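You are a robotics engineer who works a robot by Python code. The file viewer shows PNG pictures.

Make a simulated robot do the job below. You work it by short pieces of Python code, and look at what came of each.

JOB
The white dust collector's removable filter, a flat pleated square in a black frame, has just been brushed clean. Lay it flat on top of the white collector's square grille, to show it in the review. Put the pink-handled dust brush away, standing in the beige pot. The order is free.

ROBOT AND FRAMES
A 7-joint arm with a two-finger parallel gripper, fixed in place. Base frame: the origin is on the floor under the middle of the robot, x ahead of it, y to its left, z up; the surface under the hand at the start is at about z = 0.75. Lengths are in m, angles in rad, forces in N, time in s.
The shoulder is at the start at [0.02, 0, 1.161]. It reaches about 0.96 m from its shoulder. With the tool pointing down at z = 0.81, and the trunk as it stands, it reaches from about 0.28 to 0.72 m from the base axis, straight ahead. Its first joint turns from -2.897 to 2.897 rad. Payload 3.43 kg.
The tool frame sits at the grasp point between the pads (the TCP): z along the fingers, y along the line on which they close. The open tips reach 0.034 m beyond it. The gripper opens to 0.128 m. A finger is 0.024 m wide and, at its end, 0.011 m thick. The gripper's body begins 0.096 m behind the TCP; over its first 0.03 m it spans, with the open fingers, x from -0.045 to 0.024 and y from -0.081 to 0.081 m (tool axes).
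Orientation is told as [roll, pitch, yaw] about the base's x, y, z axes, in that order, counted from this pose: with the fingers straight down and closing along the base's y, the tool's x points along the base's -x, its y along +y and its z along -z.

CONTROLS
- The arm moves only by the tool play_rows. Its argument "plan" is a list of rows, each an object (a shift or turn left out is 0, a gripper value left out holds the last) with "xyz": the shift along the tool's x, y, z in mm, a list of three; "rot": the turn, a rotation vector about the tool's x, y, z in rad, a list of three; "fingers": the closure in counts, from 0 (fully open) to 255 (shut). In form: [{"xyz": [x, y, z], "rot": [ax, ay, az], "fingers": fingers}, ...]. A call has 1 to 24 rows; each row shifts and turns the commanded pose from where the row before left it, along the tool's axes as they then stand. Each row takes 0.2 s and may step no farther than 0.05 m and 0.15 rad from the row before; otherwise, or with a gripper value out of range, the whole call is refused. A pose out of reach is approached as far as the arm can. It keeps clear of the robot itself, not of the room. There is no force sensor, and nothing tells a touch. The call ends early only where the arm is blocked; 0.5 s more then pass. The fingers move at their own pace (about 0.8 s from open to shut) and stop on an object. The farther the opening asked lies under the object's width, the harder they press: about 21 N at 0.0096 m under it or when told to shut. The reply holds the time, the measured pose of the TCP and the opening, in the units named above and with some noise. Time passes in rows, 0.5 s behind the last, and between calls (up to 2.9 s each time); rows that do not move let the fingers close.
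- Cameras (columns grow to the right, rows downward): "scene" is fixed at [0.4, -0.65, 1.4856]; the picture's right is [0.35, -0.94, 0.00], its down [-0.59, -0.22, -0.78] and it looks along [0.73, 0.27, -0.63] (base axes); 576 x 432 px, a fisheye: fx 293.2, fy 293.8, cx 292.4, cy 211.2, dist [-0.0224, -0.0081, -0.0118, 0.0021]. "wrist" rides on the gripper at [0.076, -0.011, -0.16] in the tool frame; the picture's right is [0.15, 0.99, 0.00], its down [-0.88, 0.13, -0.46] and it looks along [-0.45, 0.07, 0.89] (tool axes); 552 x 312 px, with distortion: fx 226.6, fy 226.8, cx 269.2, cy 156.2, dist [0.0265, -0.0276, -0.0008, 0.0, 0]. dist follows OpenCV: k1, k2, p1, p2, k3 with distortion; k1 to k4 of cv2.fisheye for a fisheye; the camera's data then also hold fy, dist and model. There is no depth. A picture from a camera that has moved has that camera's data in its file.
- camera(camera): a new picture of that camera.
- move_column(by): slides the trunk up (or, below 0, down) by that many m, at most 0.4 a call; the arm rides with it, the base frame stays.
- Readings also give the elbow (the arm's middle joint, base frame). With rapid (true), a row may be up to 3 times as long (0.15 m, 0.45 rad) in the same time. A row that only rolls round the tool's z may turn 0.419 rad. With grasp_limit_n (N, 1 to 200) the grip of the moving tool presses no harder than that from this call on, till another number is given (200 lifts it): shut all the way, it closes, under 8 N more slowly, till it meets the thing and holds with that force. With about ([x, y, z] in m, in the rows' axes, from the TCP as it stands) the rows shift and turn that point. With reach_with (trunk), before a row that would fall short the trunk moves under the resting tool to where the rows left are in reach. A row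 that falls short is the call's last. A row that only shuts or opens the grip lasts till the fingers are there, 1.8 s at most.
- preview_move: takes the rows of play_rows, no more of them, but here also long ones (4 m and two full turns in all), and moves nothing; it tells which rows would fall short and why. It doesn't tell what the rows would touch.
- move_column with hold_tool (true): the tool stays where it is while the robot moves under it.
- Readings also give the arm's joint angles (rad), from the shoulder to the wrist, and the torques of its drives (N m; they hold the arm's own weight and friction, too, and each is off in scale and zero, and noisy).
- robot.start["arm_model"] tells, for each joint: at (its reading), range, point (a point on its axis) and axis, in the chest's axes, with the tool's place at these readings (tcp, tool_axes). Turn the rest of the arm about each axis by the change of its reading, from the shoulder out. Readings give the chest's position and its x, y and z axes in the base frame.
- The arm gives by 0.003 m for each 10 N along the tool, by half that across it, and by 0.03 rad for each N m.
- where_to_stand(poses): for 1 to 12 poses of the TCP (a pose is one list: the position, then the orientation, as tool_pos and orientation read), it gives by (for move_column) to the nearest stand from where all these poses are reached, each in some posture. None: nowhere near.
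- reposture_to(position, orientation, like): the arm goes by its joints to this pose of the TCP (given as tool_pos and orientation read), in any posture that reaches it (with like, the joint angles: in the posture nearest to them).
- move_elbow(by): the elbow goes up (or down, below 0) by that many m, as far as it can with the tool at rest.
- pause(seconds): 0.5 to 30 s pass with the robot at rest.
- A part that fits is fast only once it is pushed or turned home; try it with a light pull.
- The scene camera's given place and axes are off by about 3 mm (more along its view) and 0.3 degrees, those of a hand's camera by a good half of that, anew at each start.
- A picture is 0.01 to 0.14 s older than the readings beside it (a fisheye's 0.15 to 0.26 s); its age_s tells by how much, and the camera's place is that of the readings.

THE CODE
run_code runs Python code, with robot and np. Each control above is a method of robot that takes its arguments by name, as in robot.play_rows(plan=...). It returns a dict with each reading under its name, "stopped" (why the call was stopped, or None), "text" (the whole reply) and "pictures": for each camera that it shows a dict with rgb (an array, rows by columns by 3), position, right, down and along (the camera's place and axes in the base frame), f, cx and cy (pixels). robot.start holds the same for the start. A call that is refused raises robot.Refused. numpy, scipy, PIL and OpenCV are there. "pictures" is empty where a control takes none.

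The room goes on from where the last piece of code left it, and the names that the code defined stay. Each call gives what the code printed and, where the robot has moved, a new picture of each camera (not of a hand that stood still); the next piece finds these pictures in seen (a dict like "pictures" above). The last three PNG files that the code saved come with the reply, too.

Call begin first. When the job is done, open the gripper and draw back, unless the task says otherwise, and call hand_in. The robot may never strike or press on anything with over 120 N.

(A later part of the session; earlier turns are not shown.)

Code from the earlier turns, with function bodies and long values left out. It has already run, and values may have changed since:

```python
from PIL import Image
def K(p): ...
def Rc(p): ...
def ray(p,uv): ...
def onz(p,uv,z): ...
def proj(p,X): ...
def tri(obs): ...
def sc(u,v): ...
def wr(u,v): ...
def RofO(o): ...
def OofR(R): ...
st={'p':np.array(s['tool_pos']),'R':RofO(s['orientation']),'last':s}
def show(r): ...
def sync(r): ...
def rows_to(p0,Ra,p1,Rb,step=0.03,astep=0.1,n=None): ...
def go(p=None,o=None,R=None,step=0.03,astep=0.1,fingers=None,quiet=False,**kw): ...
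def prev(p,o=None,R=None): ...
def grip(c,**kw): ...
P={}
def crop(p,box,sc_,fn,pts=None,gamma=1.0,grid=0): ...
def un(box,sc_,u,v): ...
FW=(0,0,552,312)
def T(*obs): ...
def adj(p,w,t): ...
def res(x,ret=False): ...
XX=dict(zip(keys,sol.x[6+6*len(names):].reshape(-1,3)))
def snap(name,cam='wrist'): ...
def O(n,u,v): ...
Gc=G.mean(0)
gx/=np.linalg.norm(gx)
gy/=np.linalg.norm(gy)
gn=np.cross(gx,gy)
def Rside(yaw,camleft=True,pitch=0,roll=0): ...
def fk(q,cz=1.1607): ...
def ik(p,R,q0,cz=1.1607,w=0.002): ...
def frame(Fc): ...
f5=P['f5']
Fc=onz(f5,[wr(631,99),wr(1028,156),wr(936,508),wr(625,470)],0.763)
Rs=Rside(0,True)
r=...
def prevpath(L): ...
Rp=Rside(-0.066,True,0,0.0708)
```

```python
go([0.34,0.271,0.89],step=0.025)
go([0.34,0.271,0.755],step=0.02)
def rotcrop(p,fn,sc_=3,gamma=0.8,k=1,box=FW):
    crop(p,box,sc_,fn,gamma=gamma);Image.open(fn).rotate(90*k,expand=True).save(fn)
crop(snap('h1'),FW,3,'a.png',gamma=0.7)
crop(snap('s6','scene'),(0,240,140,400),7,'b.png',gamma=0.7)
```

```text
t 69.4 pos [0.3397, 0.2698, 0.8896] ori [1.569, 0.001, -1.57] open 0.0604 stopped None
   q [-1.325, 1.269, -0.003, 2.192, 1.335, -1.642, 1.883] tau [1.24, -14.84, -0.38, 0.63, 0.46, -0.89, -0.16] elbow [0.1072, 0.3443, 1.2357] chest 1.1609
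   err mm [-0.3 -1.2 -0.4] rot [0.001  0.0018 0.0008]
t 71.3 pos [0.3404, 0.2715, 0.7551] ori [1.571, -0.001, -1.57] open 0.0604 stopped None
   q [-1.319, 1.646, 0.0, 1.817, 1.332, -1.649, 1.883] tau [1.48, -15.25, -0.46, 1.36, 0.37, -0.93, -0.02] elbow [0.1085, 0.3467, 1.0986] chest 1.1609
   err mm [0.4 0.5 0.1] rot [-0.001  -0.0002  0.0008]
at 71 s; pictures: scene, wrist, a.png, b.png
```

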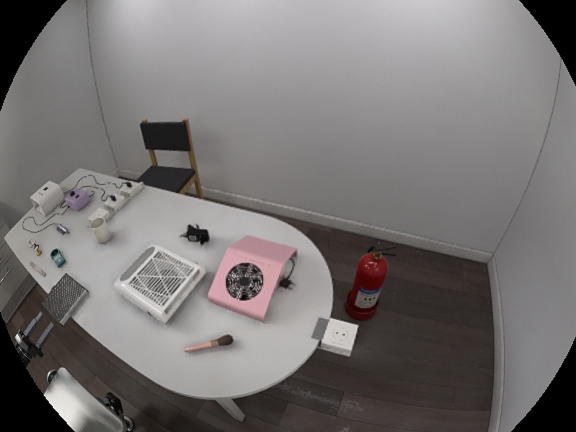

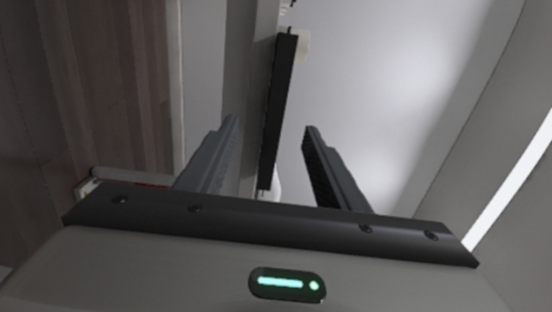

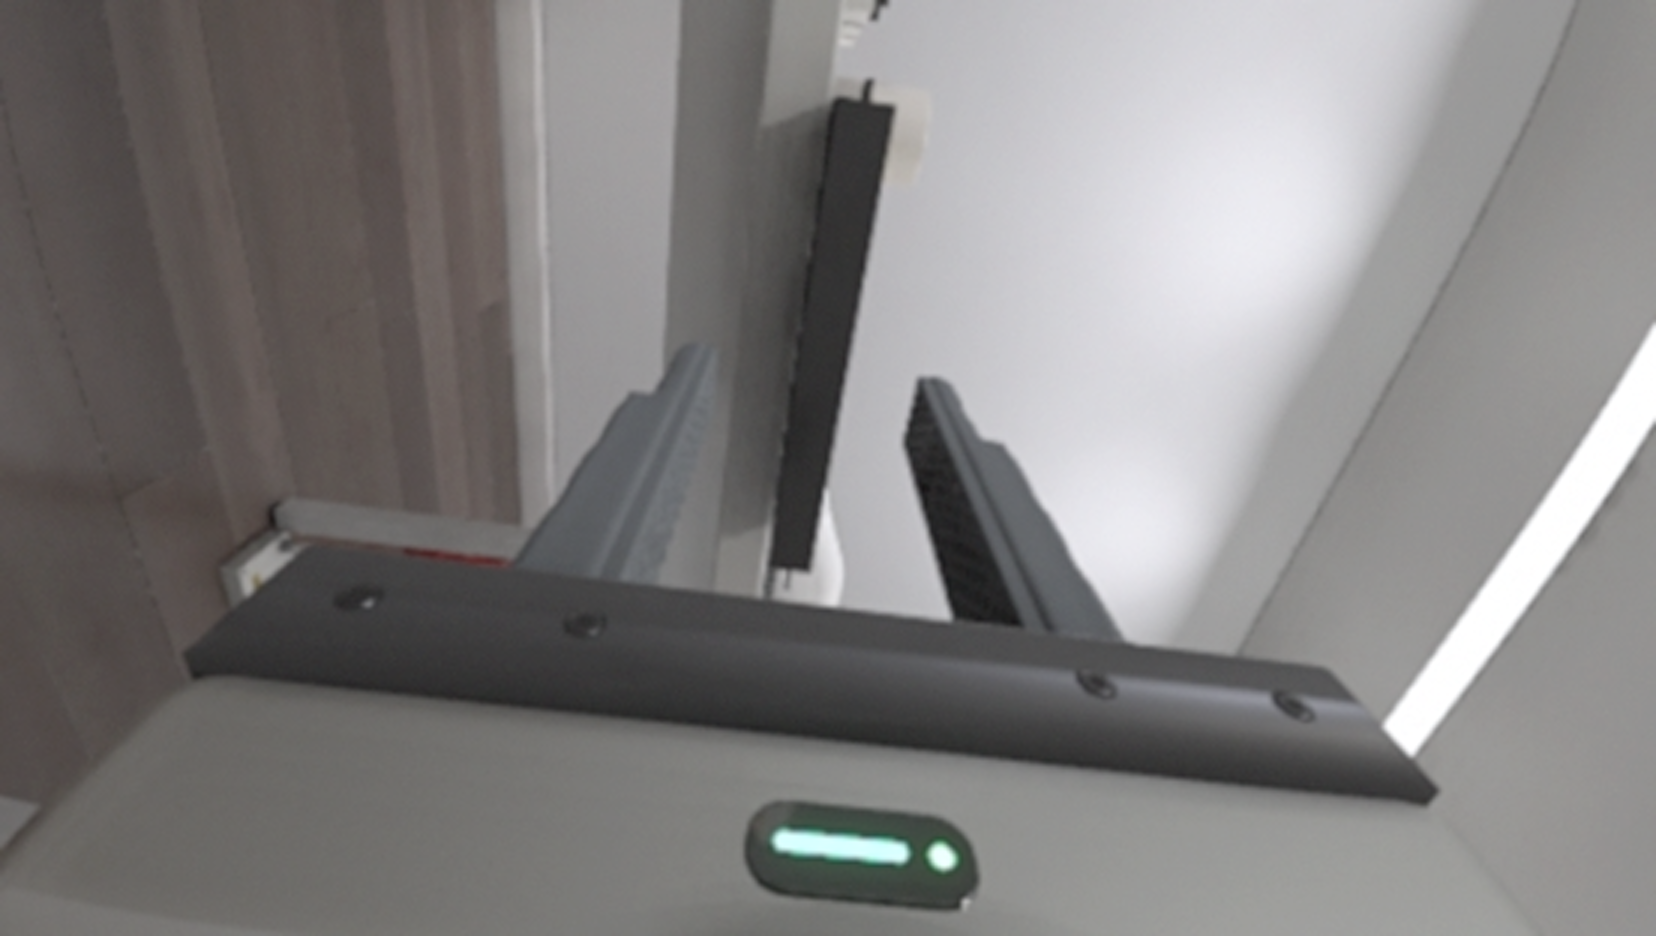

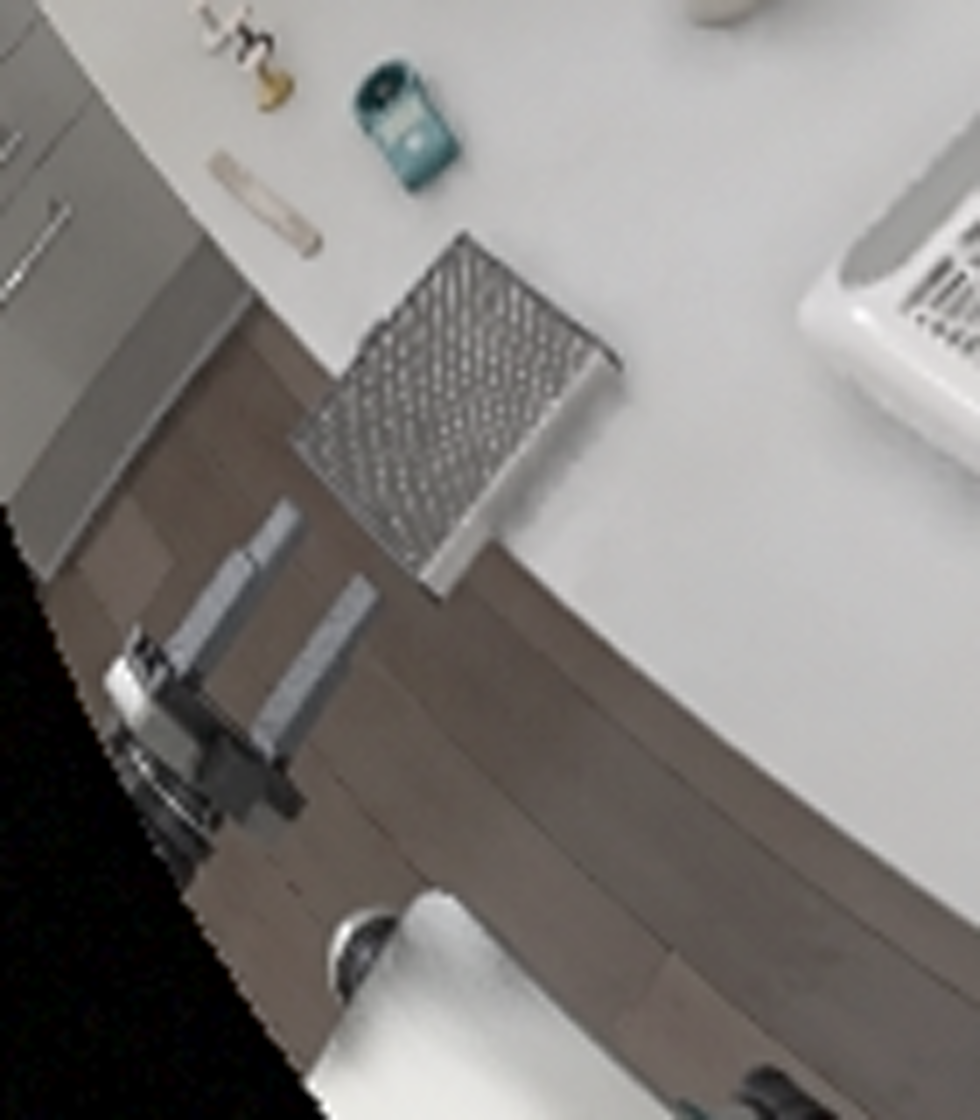

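```python
def onx(p,uv,x):
    d=ray(p,uv);o=np.array(p['position']);return o+d*((x-o[0])/d[:,0])[:,None]
h1=P['h1']
print(onx(h1,[wr(836,98),wr(894,105),wr(773,566),wr(811,571)],0.398))
print('tips',onx(h1,[wr(718,347),wr(918,378),wr(904,440)],0.3744))
go([0.395,0.271,0.7555],step=0.01)
crop(snap('h2'),(150,0,400,220),6,'a.png',gamma=0.7)
crop(snap('s7','scene'),(10,260,110,370),9,'b.png',gamma=0.7)
```

```text
[[0.398  0.3523 0.7497]
 [0.398  0.353  0.7662]
 [0.398  0.1908 0.7518]
 [0.398  0.1907 0.7669]]
tips [[0.3744 0.2831 0.7252]
 [0.3744 0.2825 0.7858]
 [0.3744 0.2617 0.786 ]]
t 73.0 pos [0.3943, 0.2712, 0.7553] ori [1.568, 0.001, -1.571] open 0.0604 stopped None
   q [-1.262, 1.632, -0.093, 1.787, 1.253, -1.566, 1.864] tau [1.89, -16.08, -1.24, 1.2, 0.33, -0.95, -0.06] elbow [0.1311, 0.3398, 1.1016] chest 1.1593
   err mm [-0.7  0.2 -0.2] rot [ 0.001   0.0028 -0.0002]
at 73 s; pictures: scene, wrist, a.png, b.png
```

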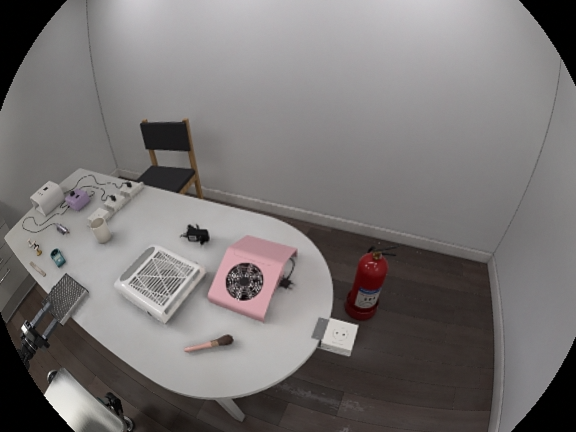

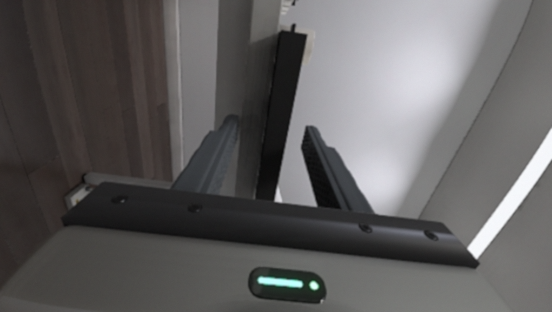

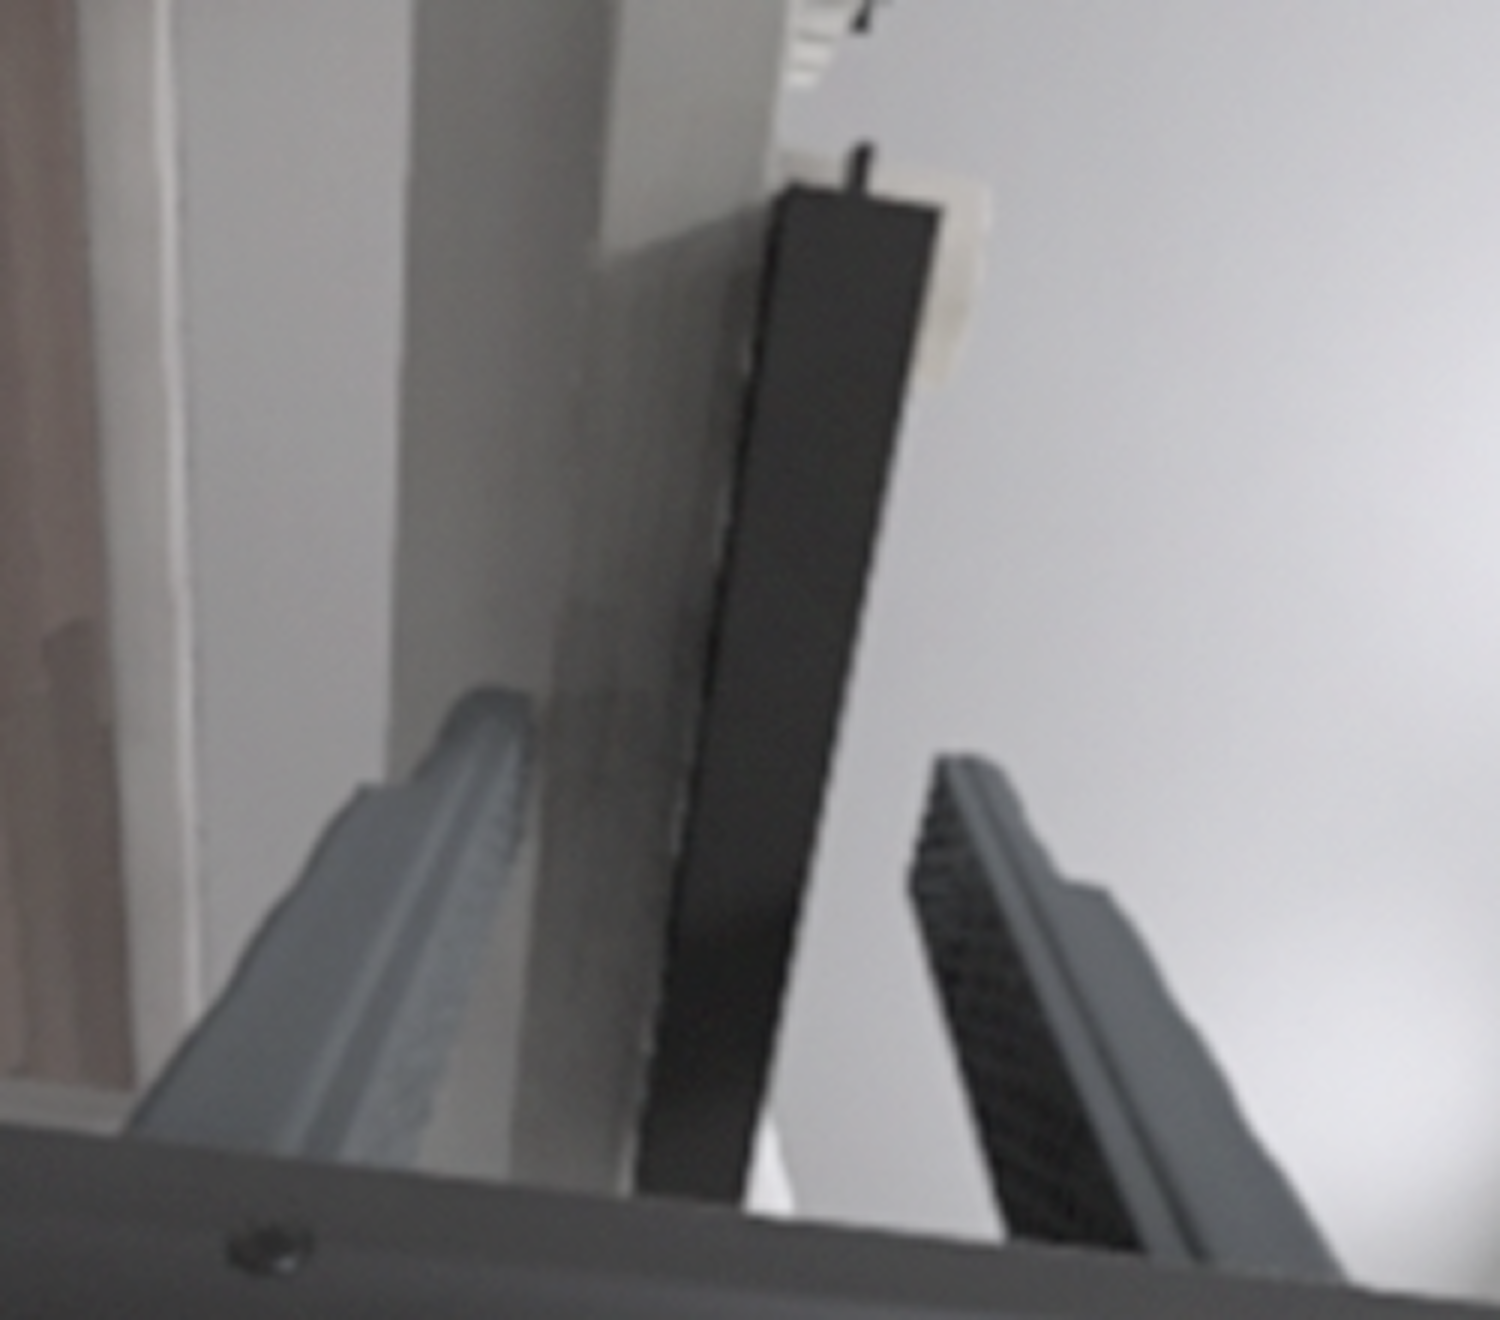

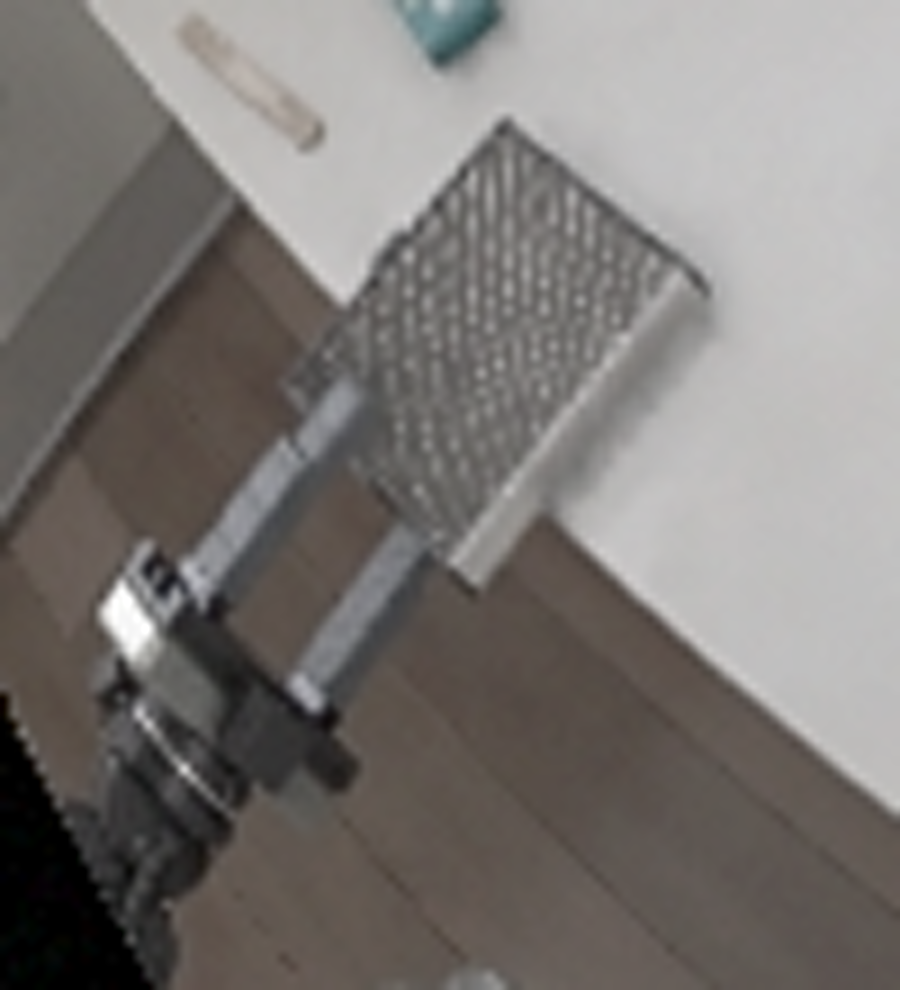

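```python
go([0.395,0.271,0.759],step=0.004)
grip(255,grasp_limit_n=20)
crop(snap('h3'),(150,0,400,220),5,'c.png',gamma=0.7)
go([0.395,0.271,0.779],step=0.005)
r=robot.pause(seconds=3.0);show(r)
crop(snap('h4'),(150,0,400,220),5,'a.png',gamma=0.7)
crop(snap('s8','scene'),(10,260,110,370),9,'b.png',gamma=0.7)
```

```text
t 73.5 pos [0.394, 0.2708, 0.7599] ori [1.568, 0.001, -1.571] open 0.0604 stopped None
   q [-1.262, 1.623, -0.093, 1.798, 1.251, -1.566, 1.866] tau [1.18, -15.68, -0.75, 0.85, 0.33, -0.96, -0.1] elbow [0.131, 0.3374, 1.104] chest 1.1593
   err mm [-1.  -0.2  0.9] rot [ 0.001   0.0028 -0.0002]
t 74.2 pos [0.394, 0.2708, 0.76] ori [1.568, 0.001, -1.571] open 0.0168 stopped None
   q [-1.262, 1.623, -0.094, 1.798, 1.251, -1.566, 1.866] tau [1.29, -15.61, -1.34, -0.03, 0.38, -1.13, -0.07] elbow [0.1313, 0.3385, 1.1037] chest 1.1593
t 75.5 pos [0.3947, 0.2699, 0.7789] ori [1.566, 0.001, -1.569] open 0.0168 stopped None
   q [-1.264, 1.567, -0.094, 1.862, 1.246, -1.566, 1.874] tau [1.35, -16.52, -1.54, 0.47, 0.51, -1.33, -0.13] elbow [0.1311, 0.3435, 1.1249] chest 1.1593
   err mm [-0.3 -1.1 -0.1] rot [0.001  0.0048 0.0018]
t 78.5 pos [0.3947, 0.2699, 0.7789] ori [1.566, 0.001, -1.571] open 0.0168 stopped None
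   q [-1.264, 1.567, -0.094, 1.862, 1.246, -1.566, 1.874] tau [1.47, -16.27, -1.34, 0.46, 0.46, -1.26, -0.09] elbow [0.1311, 0.3435, 1.1249] chest 1.1593
at 78 s; pictures: scene, wrist, c.png, a.png, b.png
```

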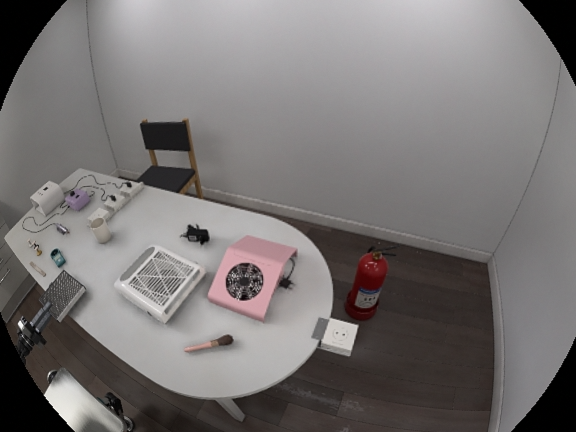

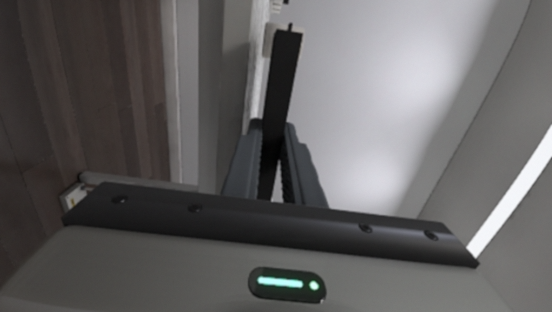

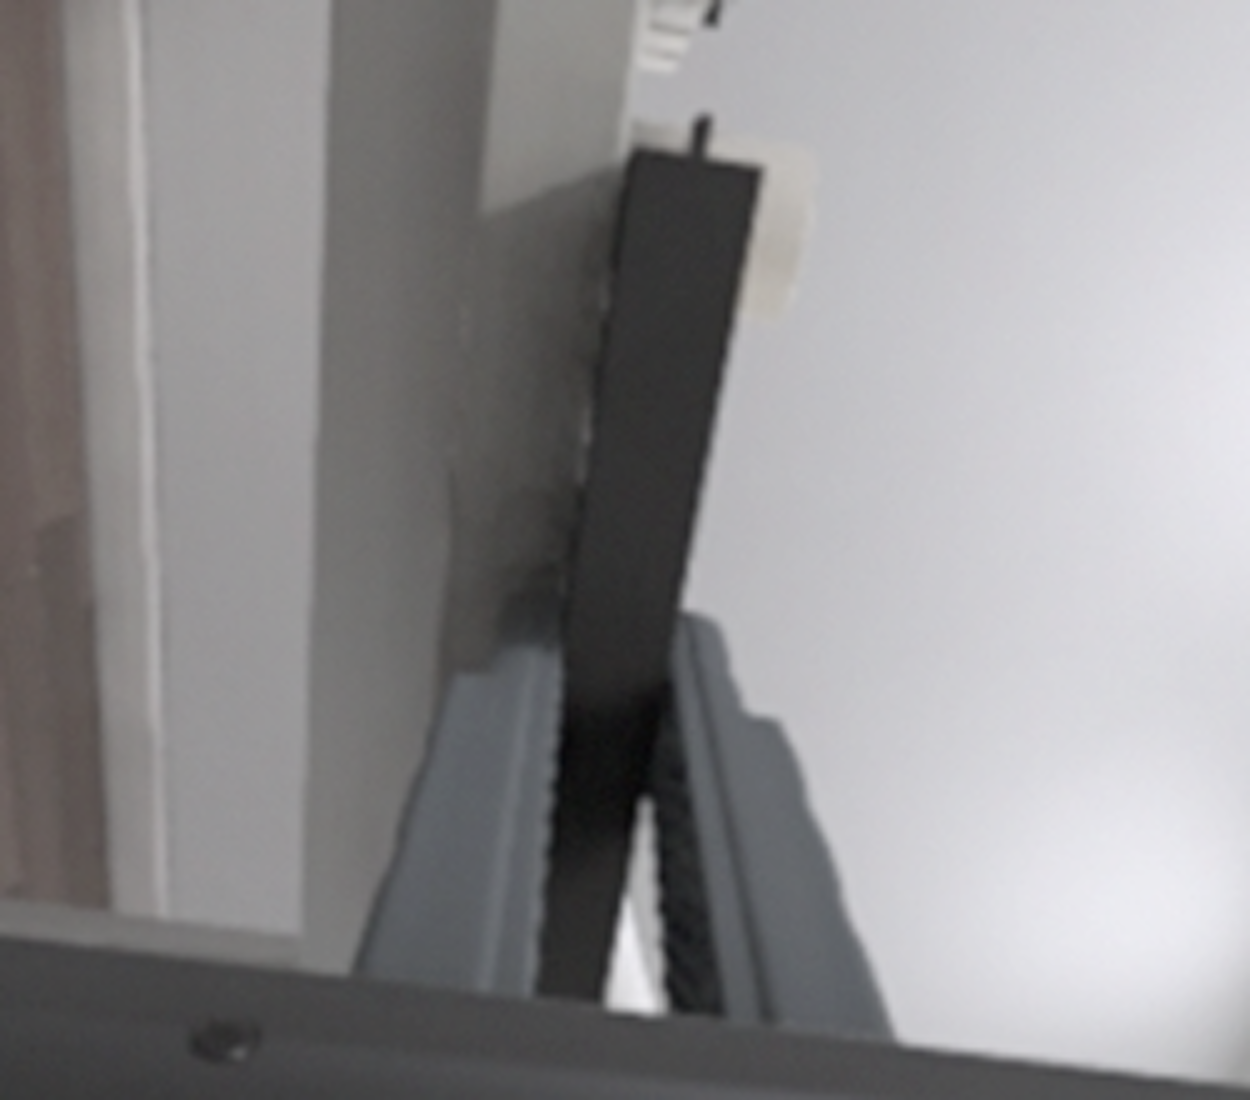

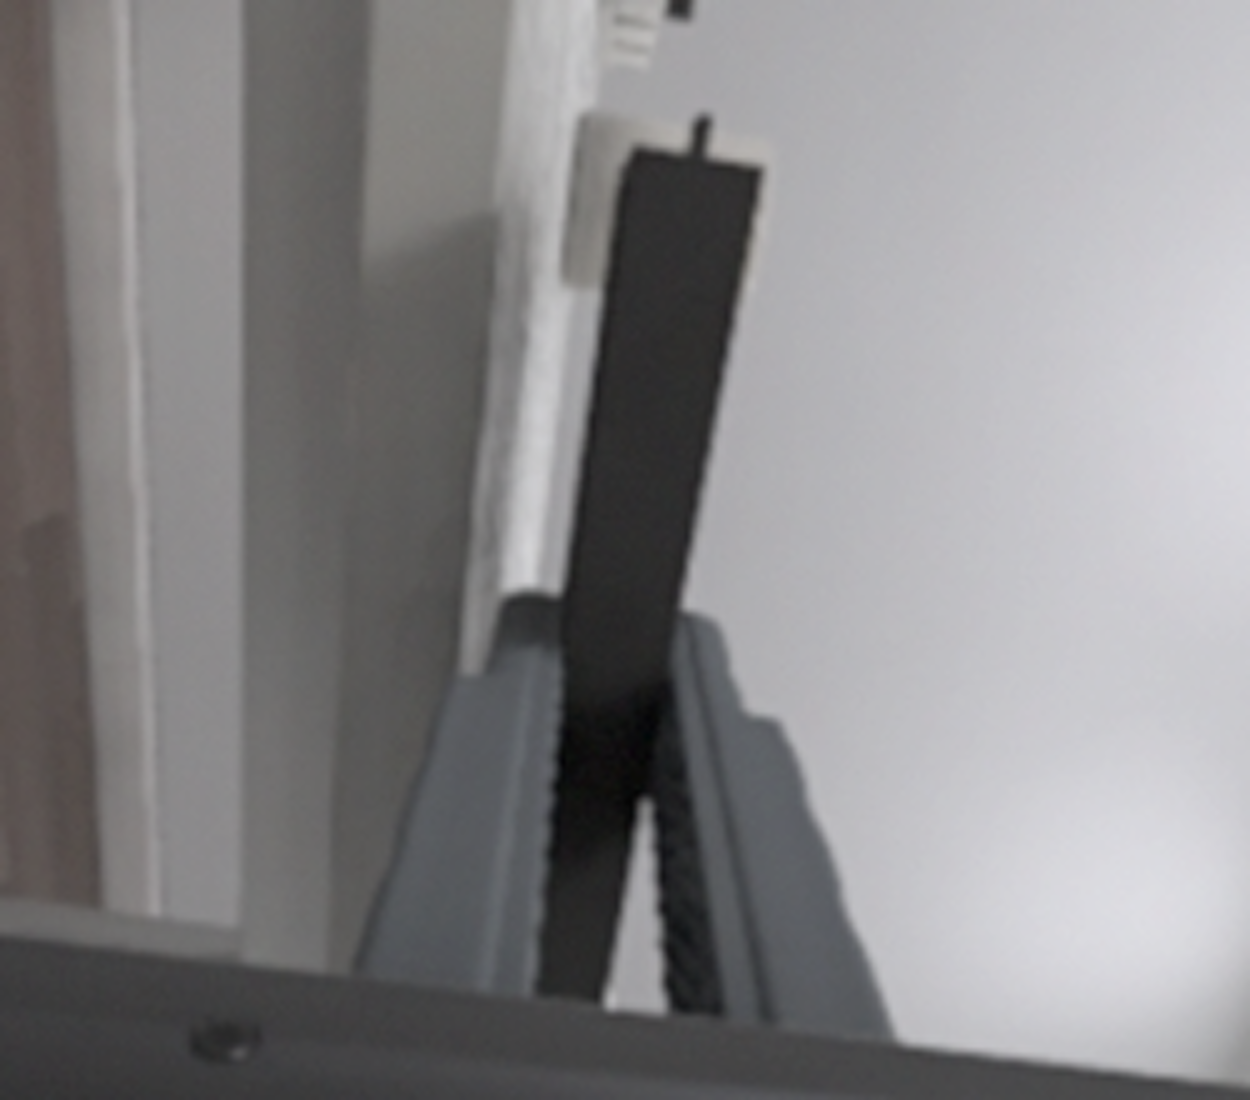

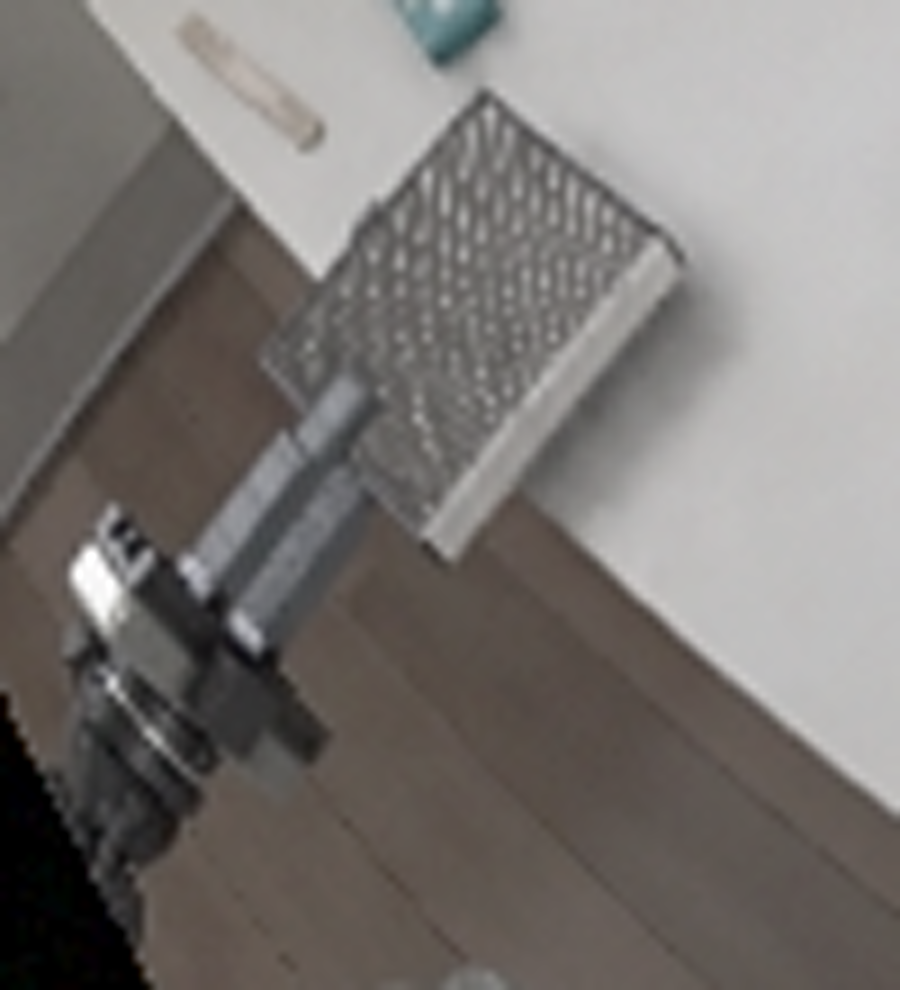

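```python
print('switch',T(('c1',786,17),('c2',445,52),('c3',1107,213),('b1',1310,279),('t7',731,265),('f1',46,264),('f5',55,489)))
for n,uvs in(('c1',[(700,0),(900,45),(1100,93)]),('c2',[(350,30),(600,85),(800,137)]),('c3',[(1040,197),(1250,247),(1400,283)]),('t7',[(650,251),(850,277),(1080,311)])):
    for z in(0.76,0.80):
        X=onz(P[n],[wr(*u) for u in uvs],z);print(n,P[n]['position'],z,(X-Gc)@gx)
h4=P['h4'];r=st['last'];Rt=RofO(r['orientation']);pt=np.array(r['tool_pos'])
def tool_hit(p,uv,ax,val):
    d=ray(p,uv)@Rt;o=Rt.T@(p['position']-pt);return o+d*((val-o[ax])/d[:,ax])[:,None]
print(tool_hit(h4,[wr(315,546),wr(1328,667)],2,-0.096),tool_hit(h4,[wr(188,660),wr(1437,792)],0,0.024))
go([0.42,0.271,0.87],step=0.012)
crop(snap('h5'),FW,3,'a.png',gamma=0.8)
```

```text
switch (array([ 0.6215, -0.1073,  0.7711]), [array([-0.3,  0.2]), array([-0.1,  0.3]), array([0.5, 0.2]), array([-0.2, -0.3]), array([0.2, 0.4]), array([0.6, 0.1]), array([-0.7, -0.5])])
c1 [ 0.6032 -0.0879  1.1487] 0.76 [-0.1091 -0.1117 -0.1132]
c1 [ 0.6032 -0.0879  1.1487] 0.8 [-0.1113 -0.1137 -0.115 ]
c2 [0.589  0.051  1.1022] 0.76 [-0.1103 -0.1119 -0.1106]
c2 [0.589  0.051  1.1022] 0.8 [-0.1155 -0.1168 -0.1157]
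c3 [ 0.5692 -0.2493  1.1048] 0.76 [-0.1101 -0.1102 -0.1107]
c3 [ 0.5692 -0.2493  1.1048] 0.8 [-0.1152 -0.1153 -0.1158]
t7 [ 0.5636 -0.0985  1.0652] 0.76 [-0.1107 -0.1115 -0.1103]
t7 [ 0.5636 -0.0985  1.0652] 0.8 [-0.1185 -0.1192 -0.1181]
[[ 0.0241 -0.0592 -0.096 ]
 [ 0.0247  0.064  -0.096 ]] [[ 0.024  -0.059  -0.1146]
 [ 0.024   0.0643 -0.1138]]
t 80.5 pos [0.4213, 0.2707, 0.8699] ori [1.571, 0.003, -1.57] open 0.0168 stopped None
   q [-1.251, 1.316, -0.157, 2.079, 1.185, -1.52, 1.862] tau [0.89, -16.26, -1.94, 0.31, 0.47, -1.4, -0.15] elbow [0.1354, 0.3372, 1.2149] chest 1.1578
   err mm [ 1.3 -0.3 -0.1] rot [ 0.003  -0.0002  0.0008]
at 80 s; pictures: scene, wrist, a.png
```

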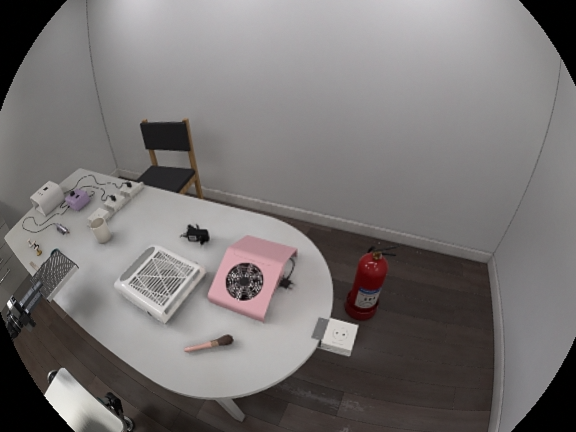

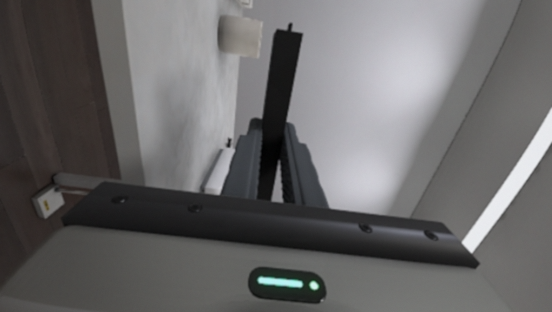

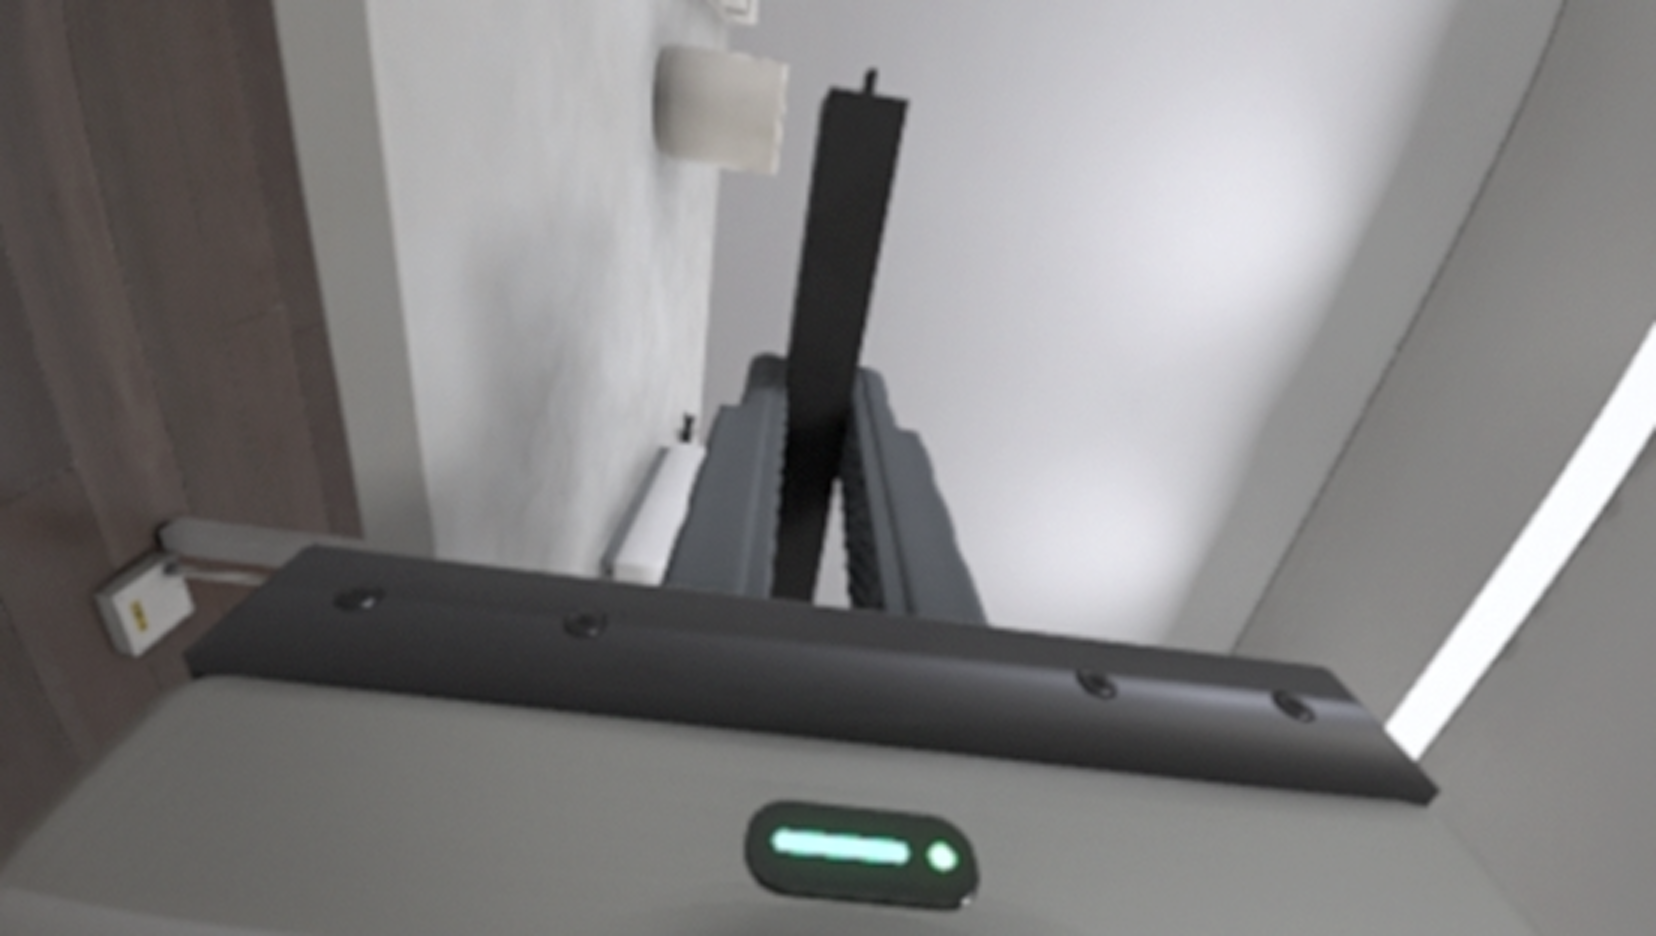

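```python
Rp=np.array([gy,gn,gx]).T
Gt=Gc+[0,0,0.003]
pp_=Gt-gx*0.151+gn*0.0085
print(pp_,OofR(Rp))
r=go([0.52,0.10,0.875],R=Rs,step=0.02)
if r['opening']>0.01 and not r['stopped']:
    r=go(pp_+[0,0,0.04],R=Rp,step=0.02)
crop(snap('h6'),FW,3,'a.png',gamma=0.9)
crop(snap('s9','scene'),(60,220,220,360),8,'b.png',gamma=0.9)
```

```text
[ 0.5837 -0.0789  0.8258] [ 1.5708  0.0708 -1.637 ]
t 82.9 pos [0.5208, 0.1003, 0.8757] ori [1.571, 0.004, -1.568] open 0.0168 stopped None
   q [-0.984, 1.464, -0.459, 2.18, 0.803, -1.541, 2.232] tau [1.73, -15.51, -3.96, 1.69, 0.91, -0.89, -0.16] elbow [0.2339, 0.2924, 1.1672] chest 1.1619
   err mm [0.8 0.3 0.7] rot [ 0.004  -0.0002  0.0028]
t 85.4 pos [0.5841, -0.0792, 0.8661] ori [1.57, 0.066, -1.636] open 0.0168 stopped None
   q [-0.63, 1.641, -0.7, 2.032, 0.552, -1.578, 2.496] tau [1.26, -14.57, -5.82, 1.24, 1.22, -0.65, -0.2] elbow [0.3227, 0.1916, 1.1098] chest 1.1614
   err mm [ 0.4423 -0.2728  0.3198] rot [-0.0047  0.0011  0.001 ]
at 85 s; pictures: scene, wrist, a.png, b.png
```

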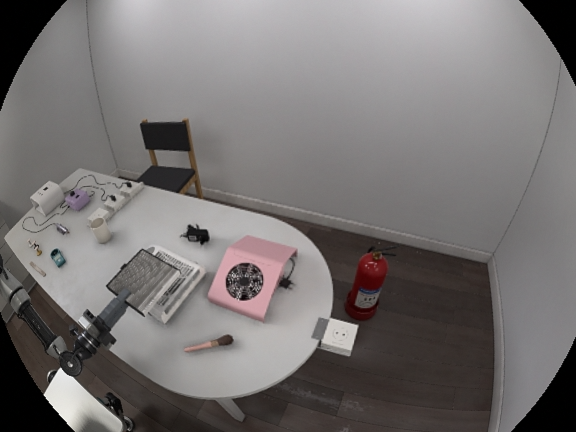

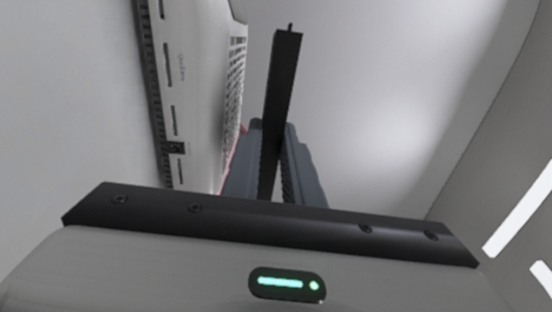

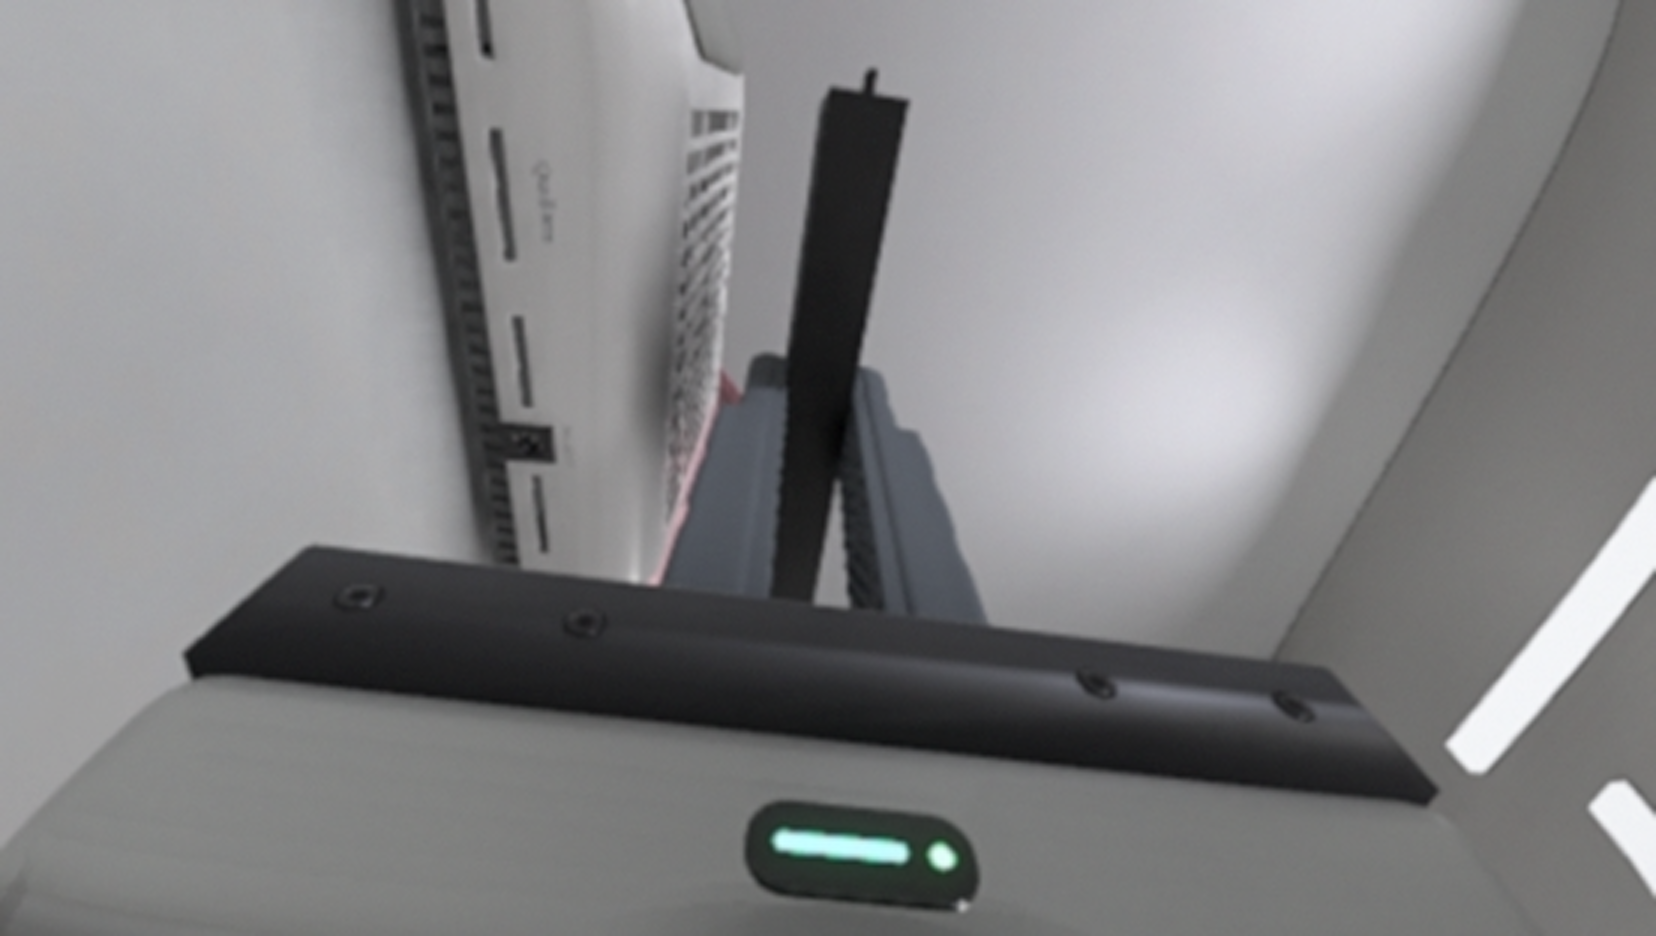

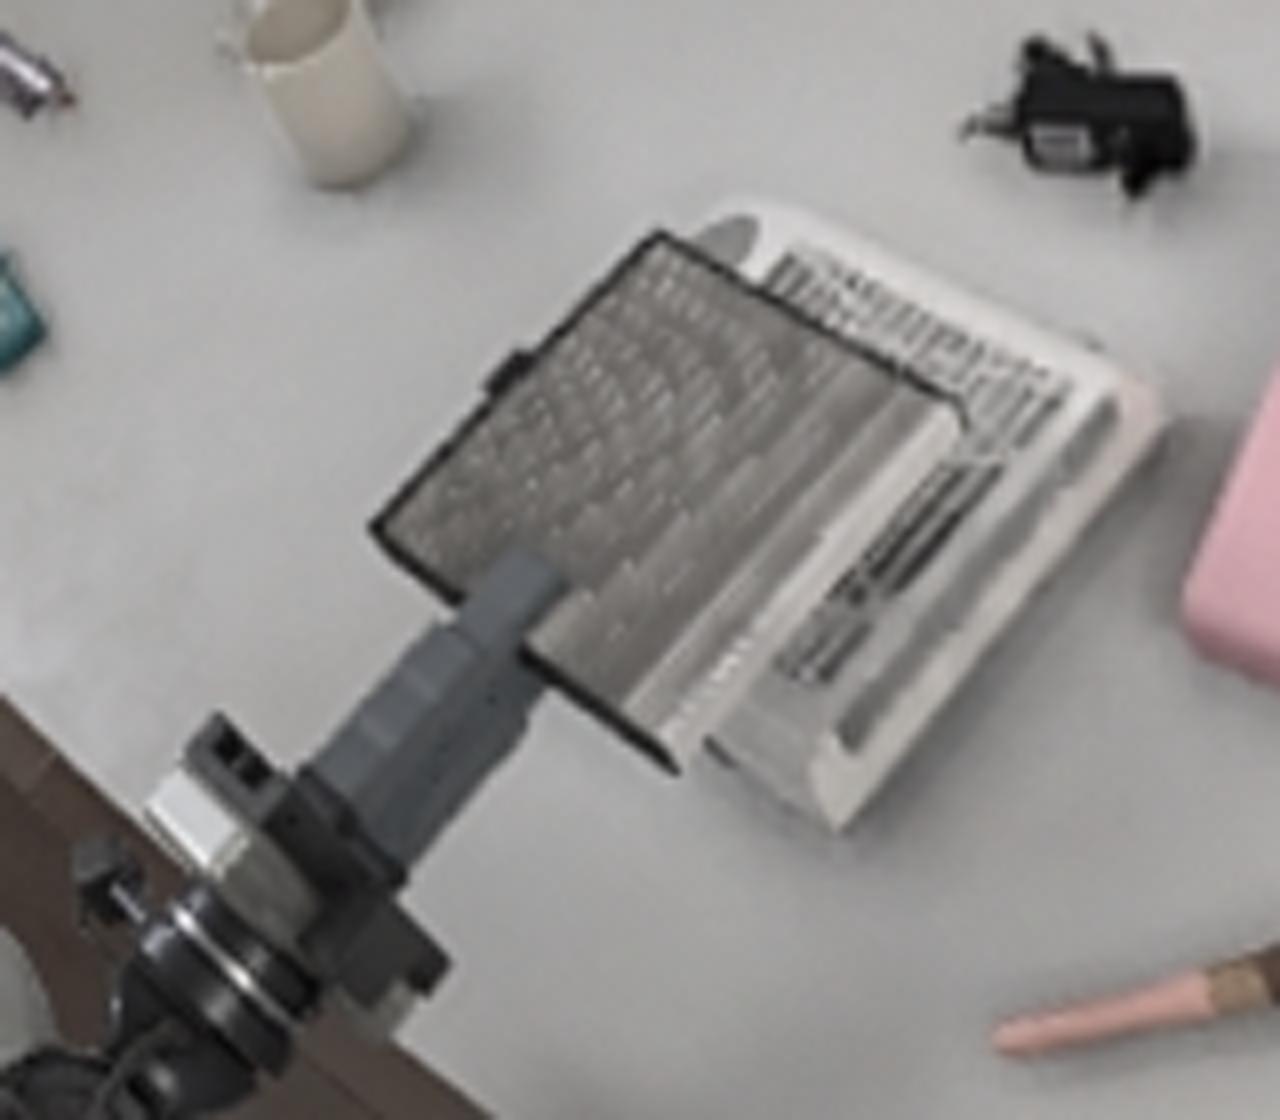

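```python
h6=P['h6']
print(onx(h6,[wr(693,110)],XX['g2'][0]),XX['g2'],onx(h6,[wr(738,112)],XX['g4'][0]),XX['g4'])
print(onx(h6,[wr(531,443)],0.6215))
go(pp_+[0,0,0.011],step=0.008)
b2=(170,0,330,210)
crop(snap('h7'),b2,6,'a.png',gamma=0.8)
```

```text
[[ 0.6566 -0.0089  0.8249]] [ 0.6566 -0.0063  0.8194] [[ 0.8202 -0.019   0.8221]] [ 0.8202 -0.0172  0.8201]
[[ 0.6215 -0.1076  0.7773]]
t 86.5 pos [0.5836, -0.079, 0.8377] ori [1.574, 0.074, -1.638] open 0.0168 stopped None
   q [-0.613, 1.703, -0.665, 1.958, 0.592, -1.58, 2.48] tau [1.42, -15.01, -5.44, 1.07, 0.99, -0.74, -0.15] elbow [0.3221, 0.1853, 1.0856] chest 1.1629
   err mm [-0.0577 -0.0728  0.9198] rot [ 0.003  -0.0034 -0.0013]
at 87 s; pictures: scene, wrist, a.png
```

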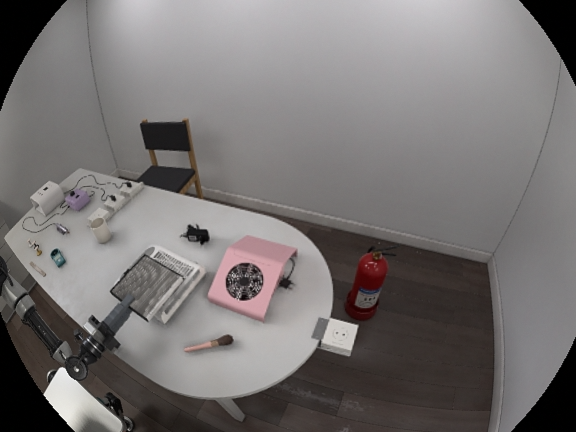

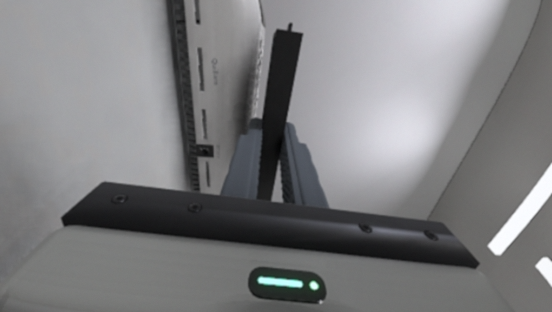

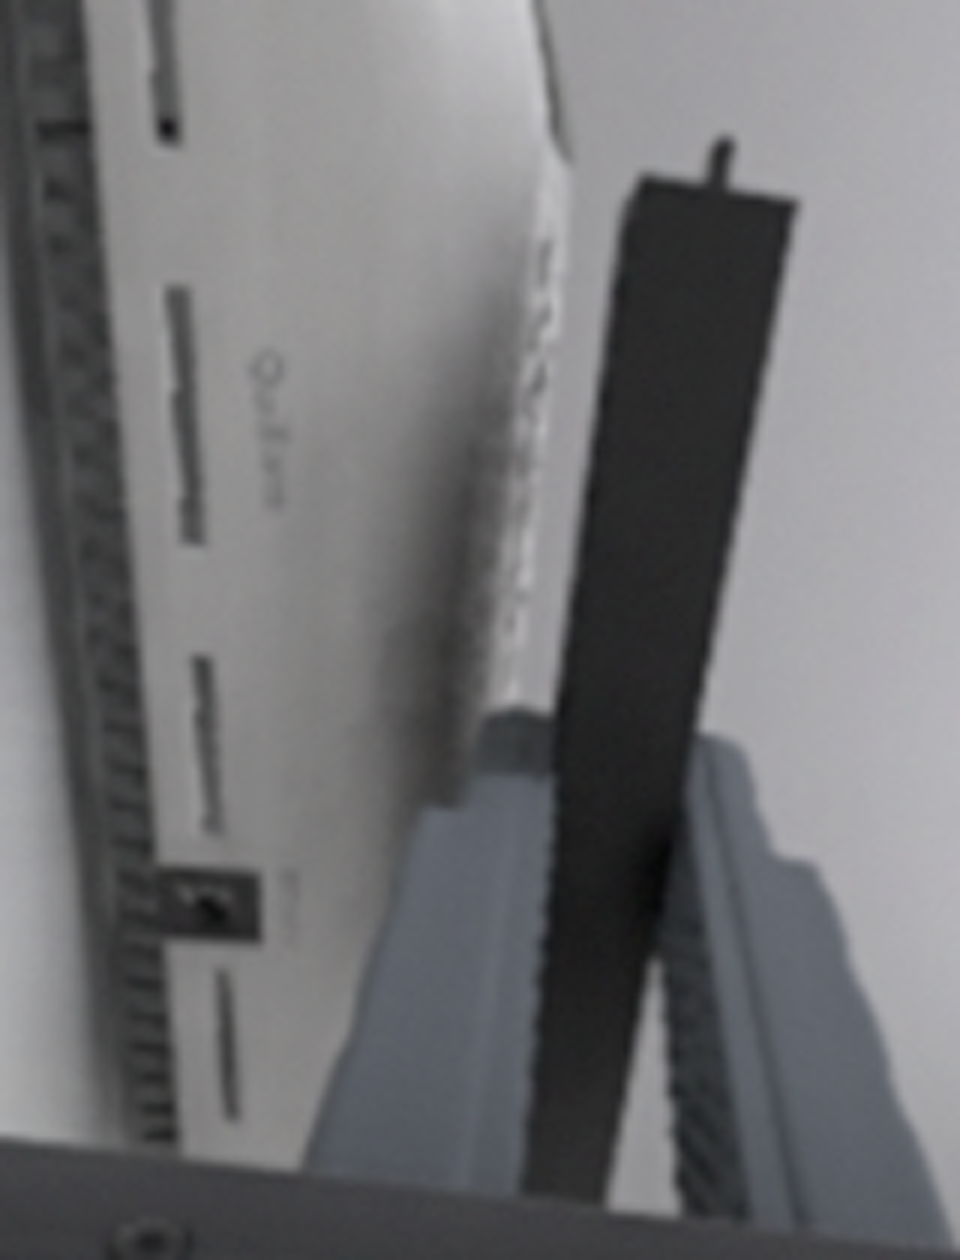

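```python
r=st['last'];Rt=RofO(r['orientation']);pt=np.array(r['tool_pos']);h7=P['h7']
print('near',tool_hit(h7,[un(b2,6,534,240),un(b2,6,505,480),un(b2,6,484,700)],2,0.0685))
print('far',tool_hit(h7,[un(b2,6,569,220),un(b2,6,548,440),un(b2,6,522,690)],2,0.245))
print('filter near bottom',tool_hit(h7,[un(b2,6,643,178),un(b2,6,797,203)],2,0.004))
print('filter far bottom',tool_hit(h7,[un(b2,6,622,220),un(b2,6,585,520),un(b2,6,557,700)],2,0.177))
go(pp_+[0,0,0.004],step=0.004)
crop(snap('h8'),b2,6,'a.png',gamma=0.8)
```

```text
near [[ 0.0741 -0.0204  0.0685]
 [ 0.0392 -0.0209  0.0685]
 [ 0.0022 -0.0204  0.0685]]
far [[ 0.0788 -0.0203  0.245 ]
 [ 0.0239 -0.0189  0.245 ]
 [-0.049  -0.0176  0.245 ]]
filter near bottom [[ 0.082  -0.0066  0.004 ]
 [ 0.0821  0.0102  0.004 ]]
filter far bottom [[ 0.08   -0.007   0.177 ]
 [ 0.0158 -0.0061  0.177 ]
 [-0.0295 -0.007   0.177 ]]
t 87.4 pos [0.5842, -0.0782, 0.8293] ori [1.572, 0.075, -1.639] open 0.0168 stopped None
   q [-0.606, 1.716, -0.656, 1.939, 0.599, -1.578, 2.47] tau [1.6, -14.49, -5.31, 1.25, 1.12, -0.74, -0.2] elbow [0.3197, 0.1832, 1.0838] chest 1.1629
   err mm [ 0.5423  0.7272 -0.4802] rot [ 0.0041 -0.0015 -0.0021]
at 87 s; pictures: scene, wrist, a.png
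```

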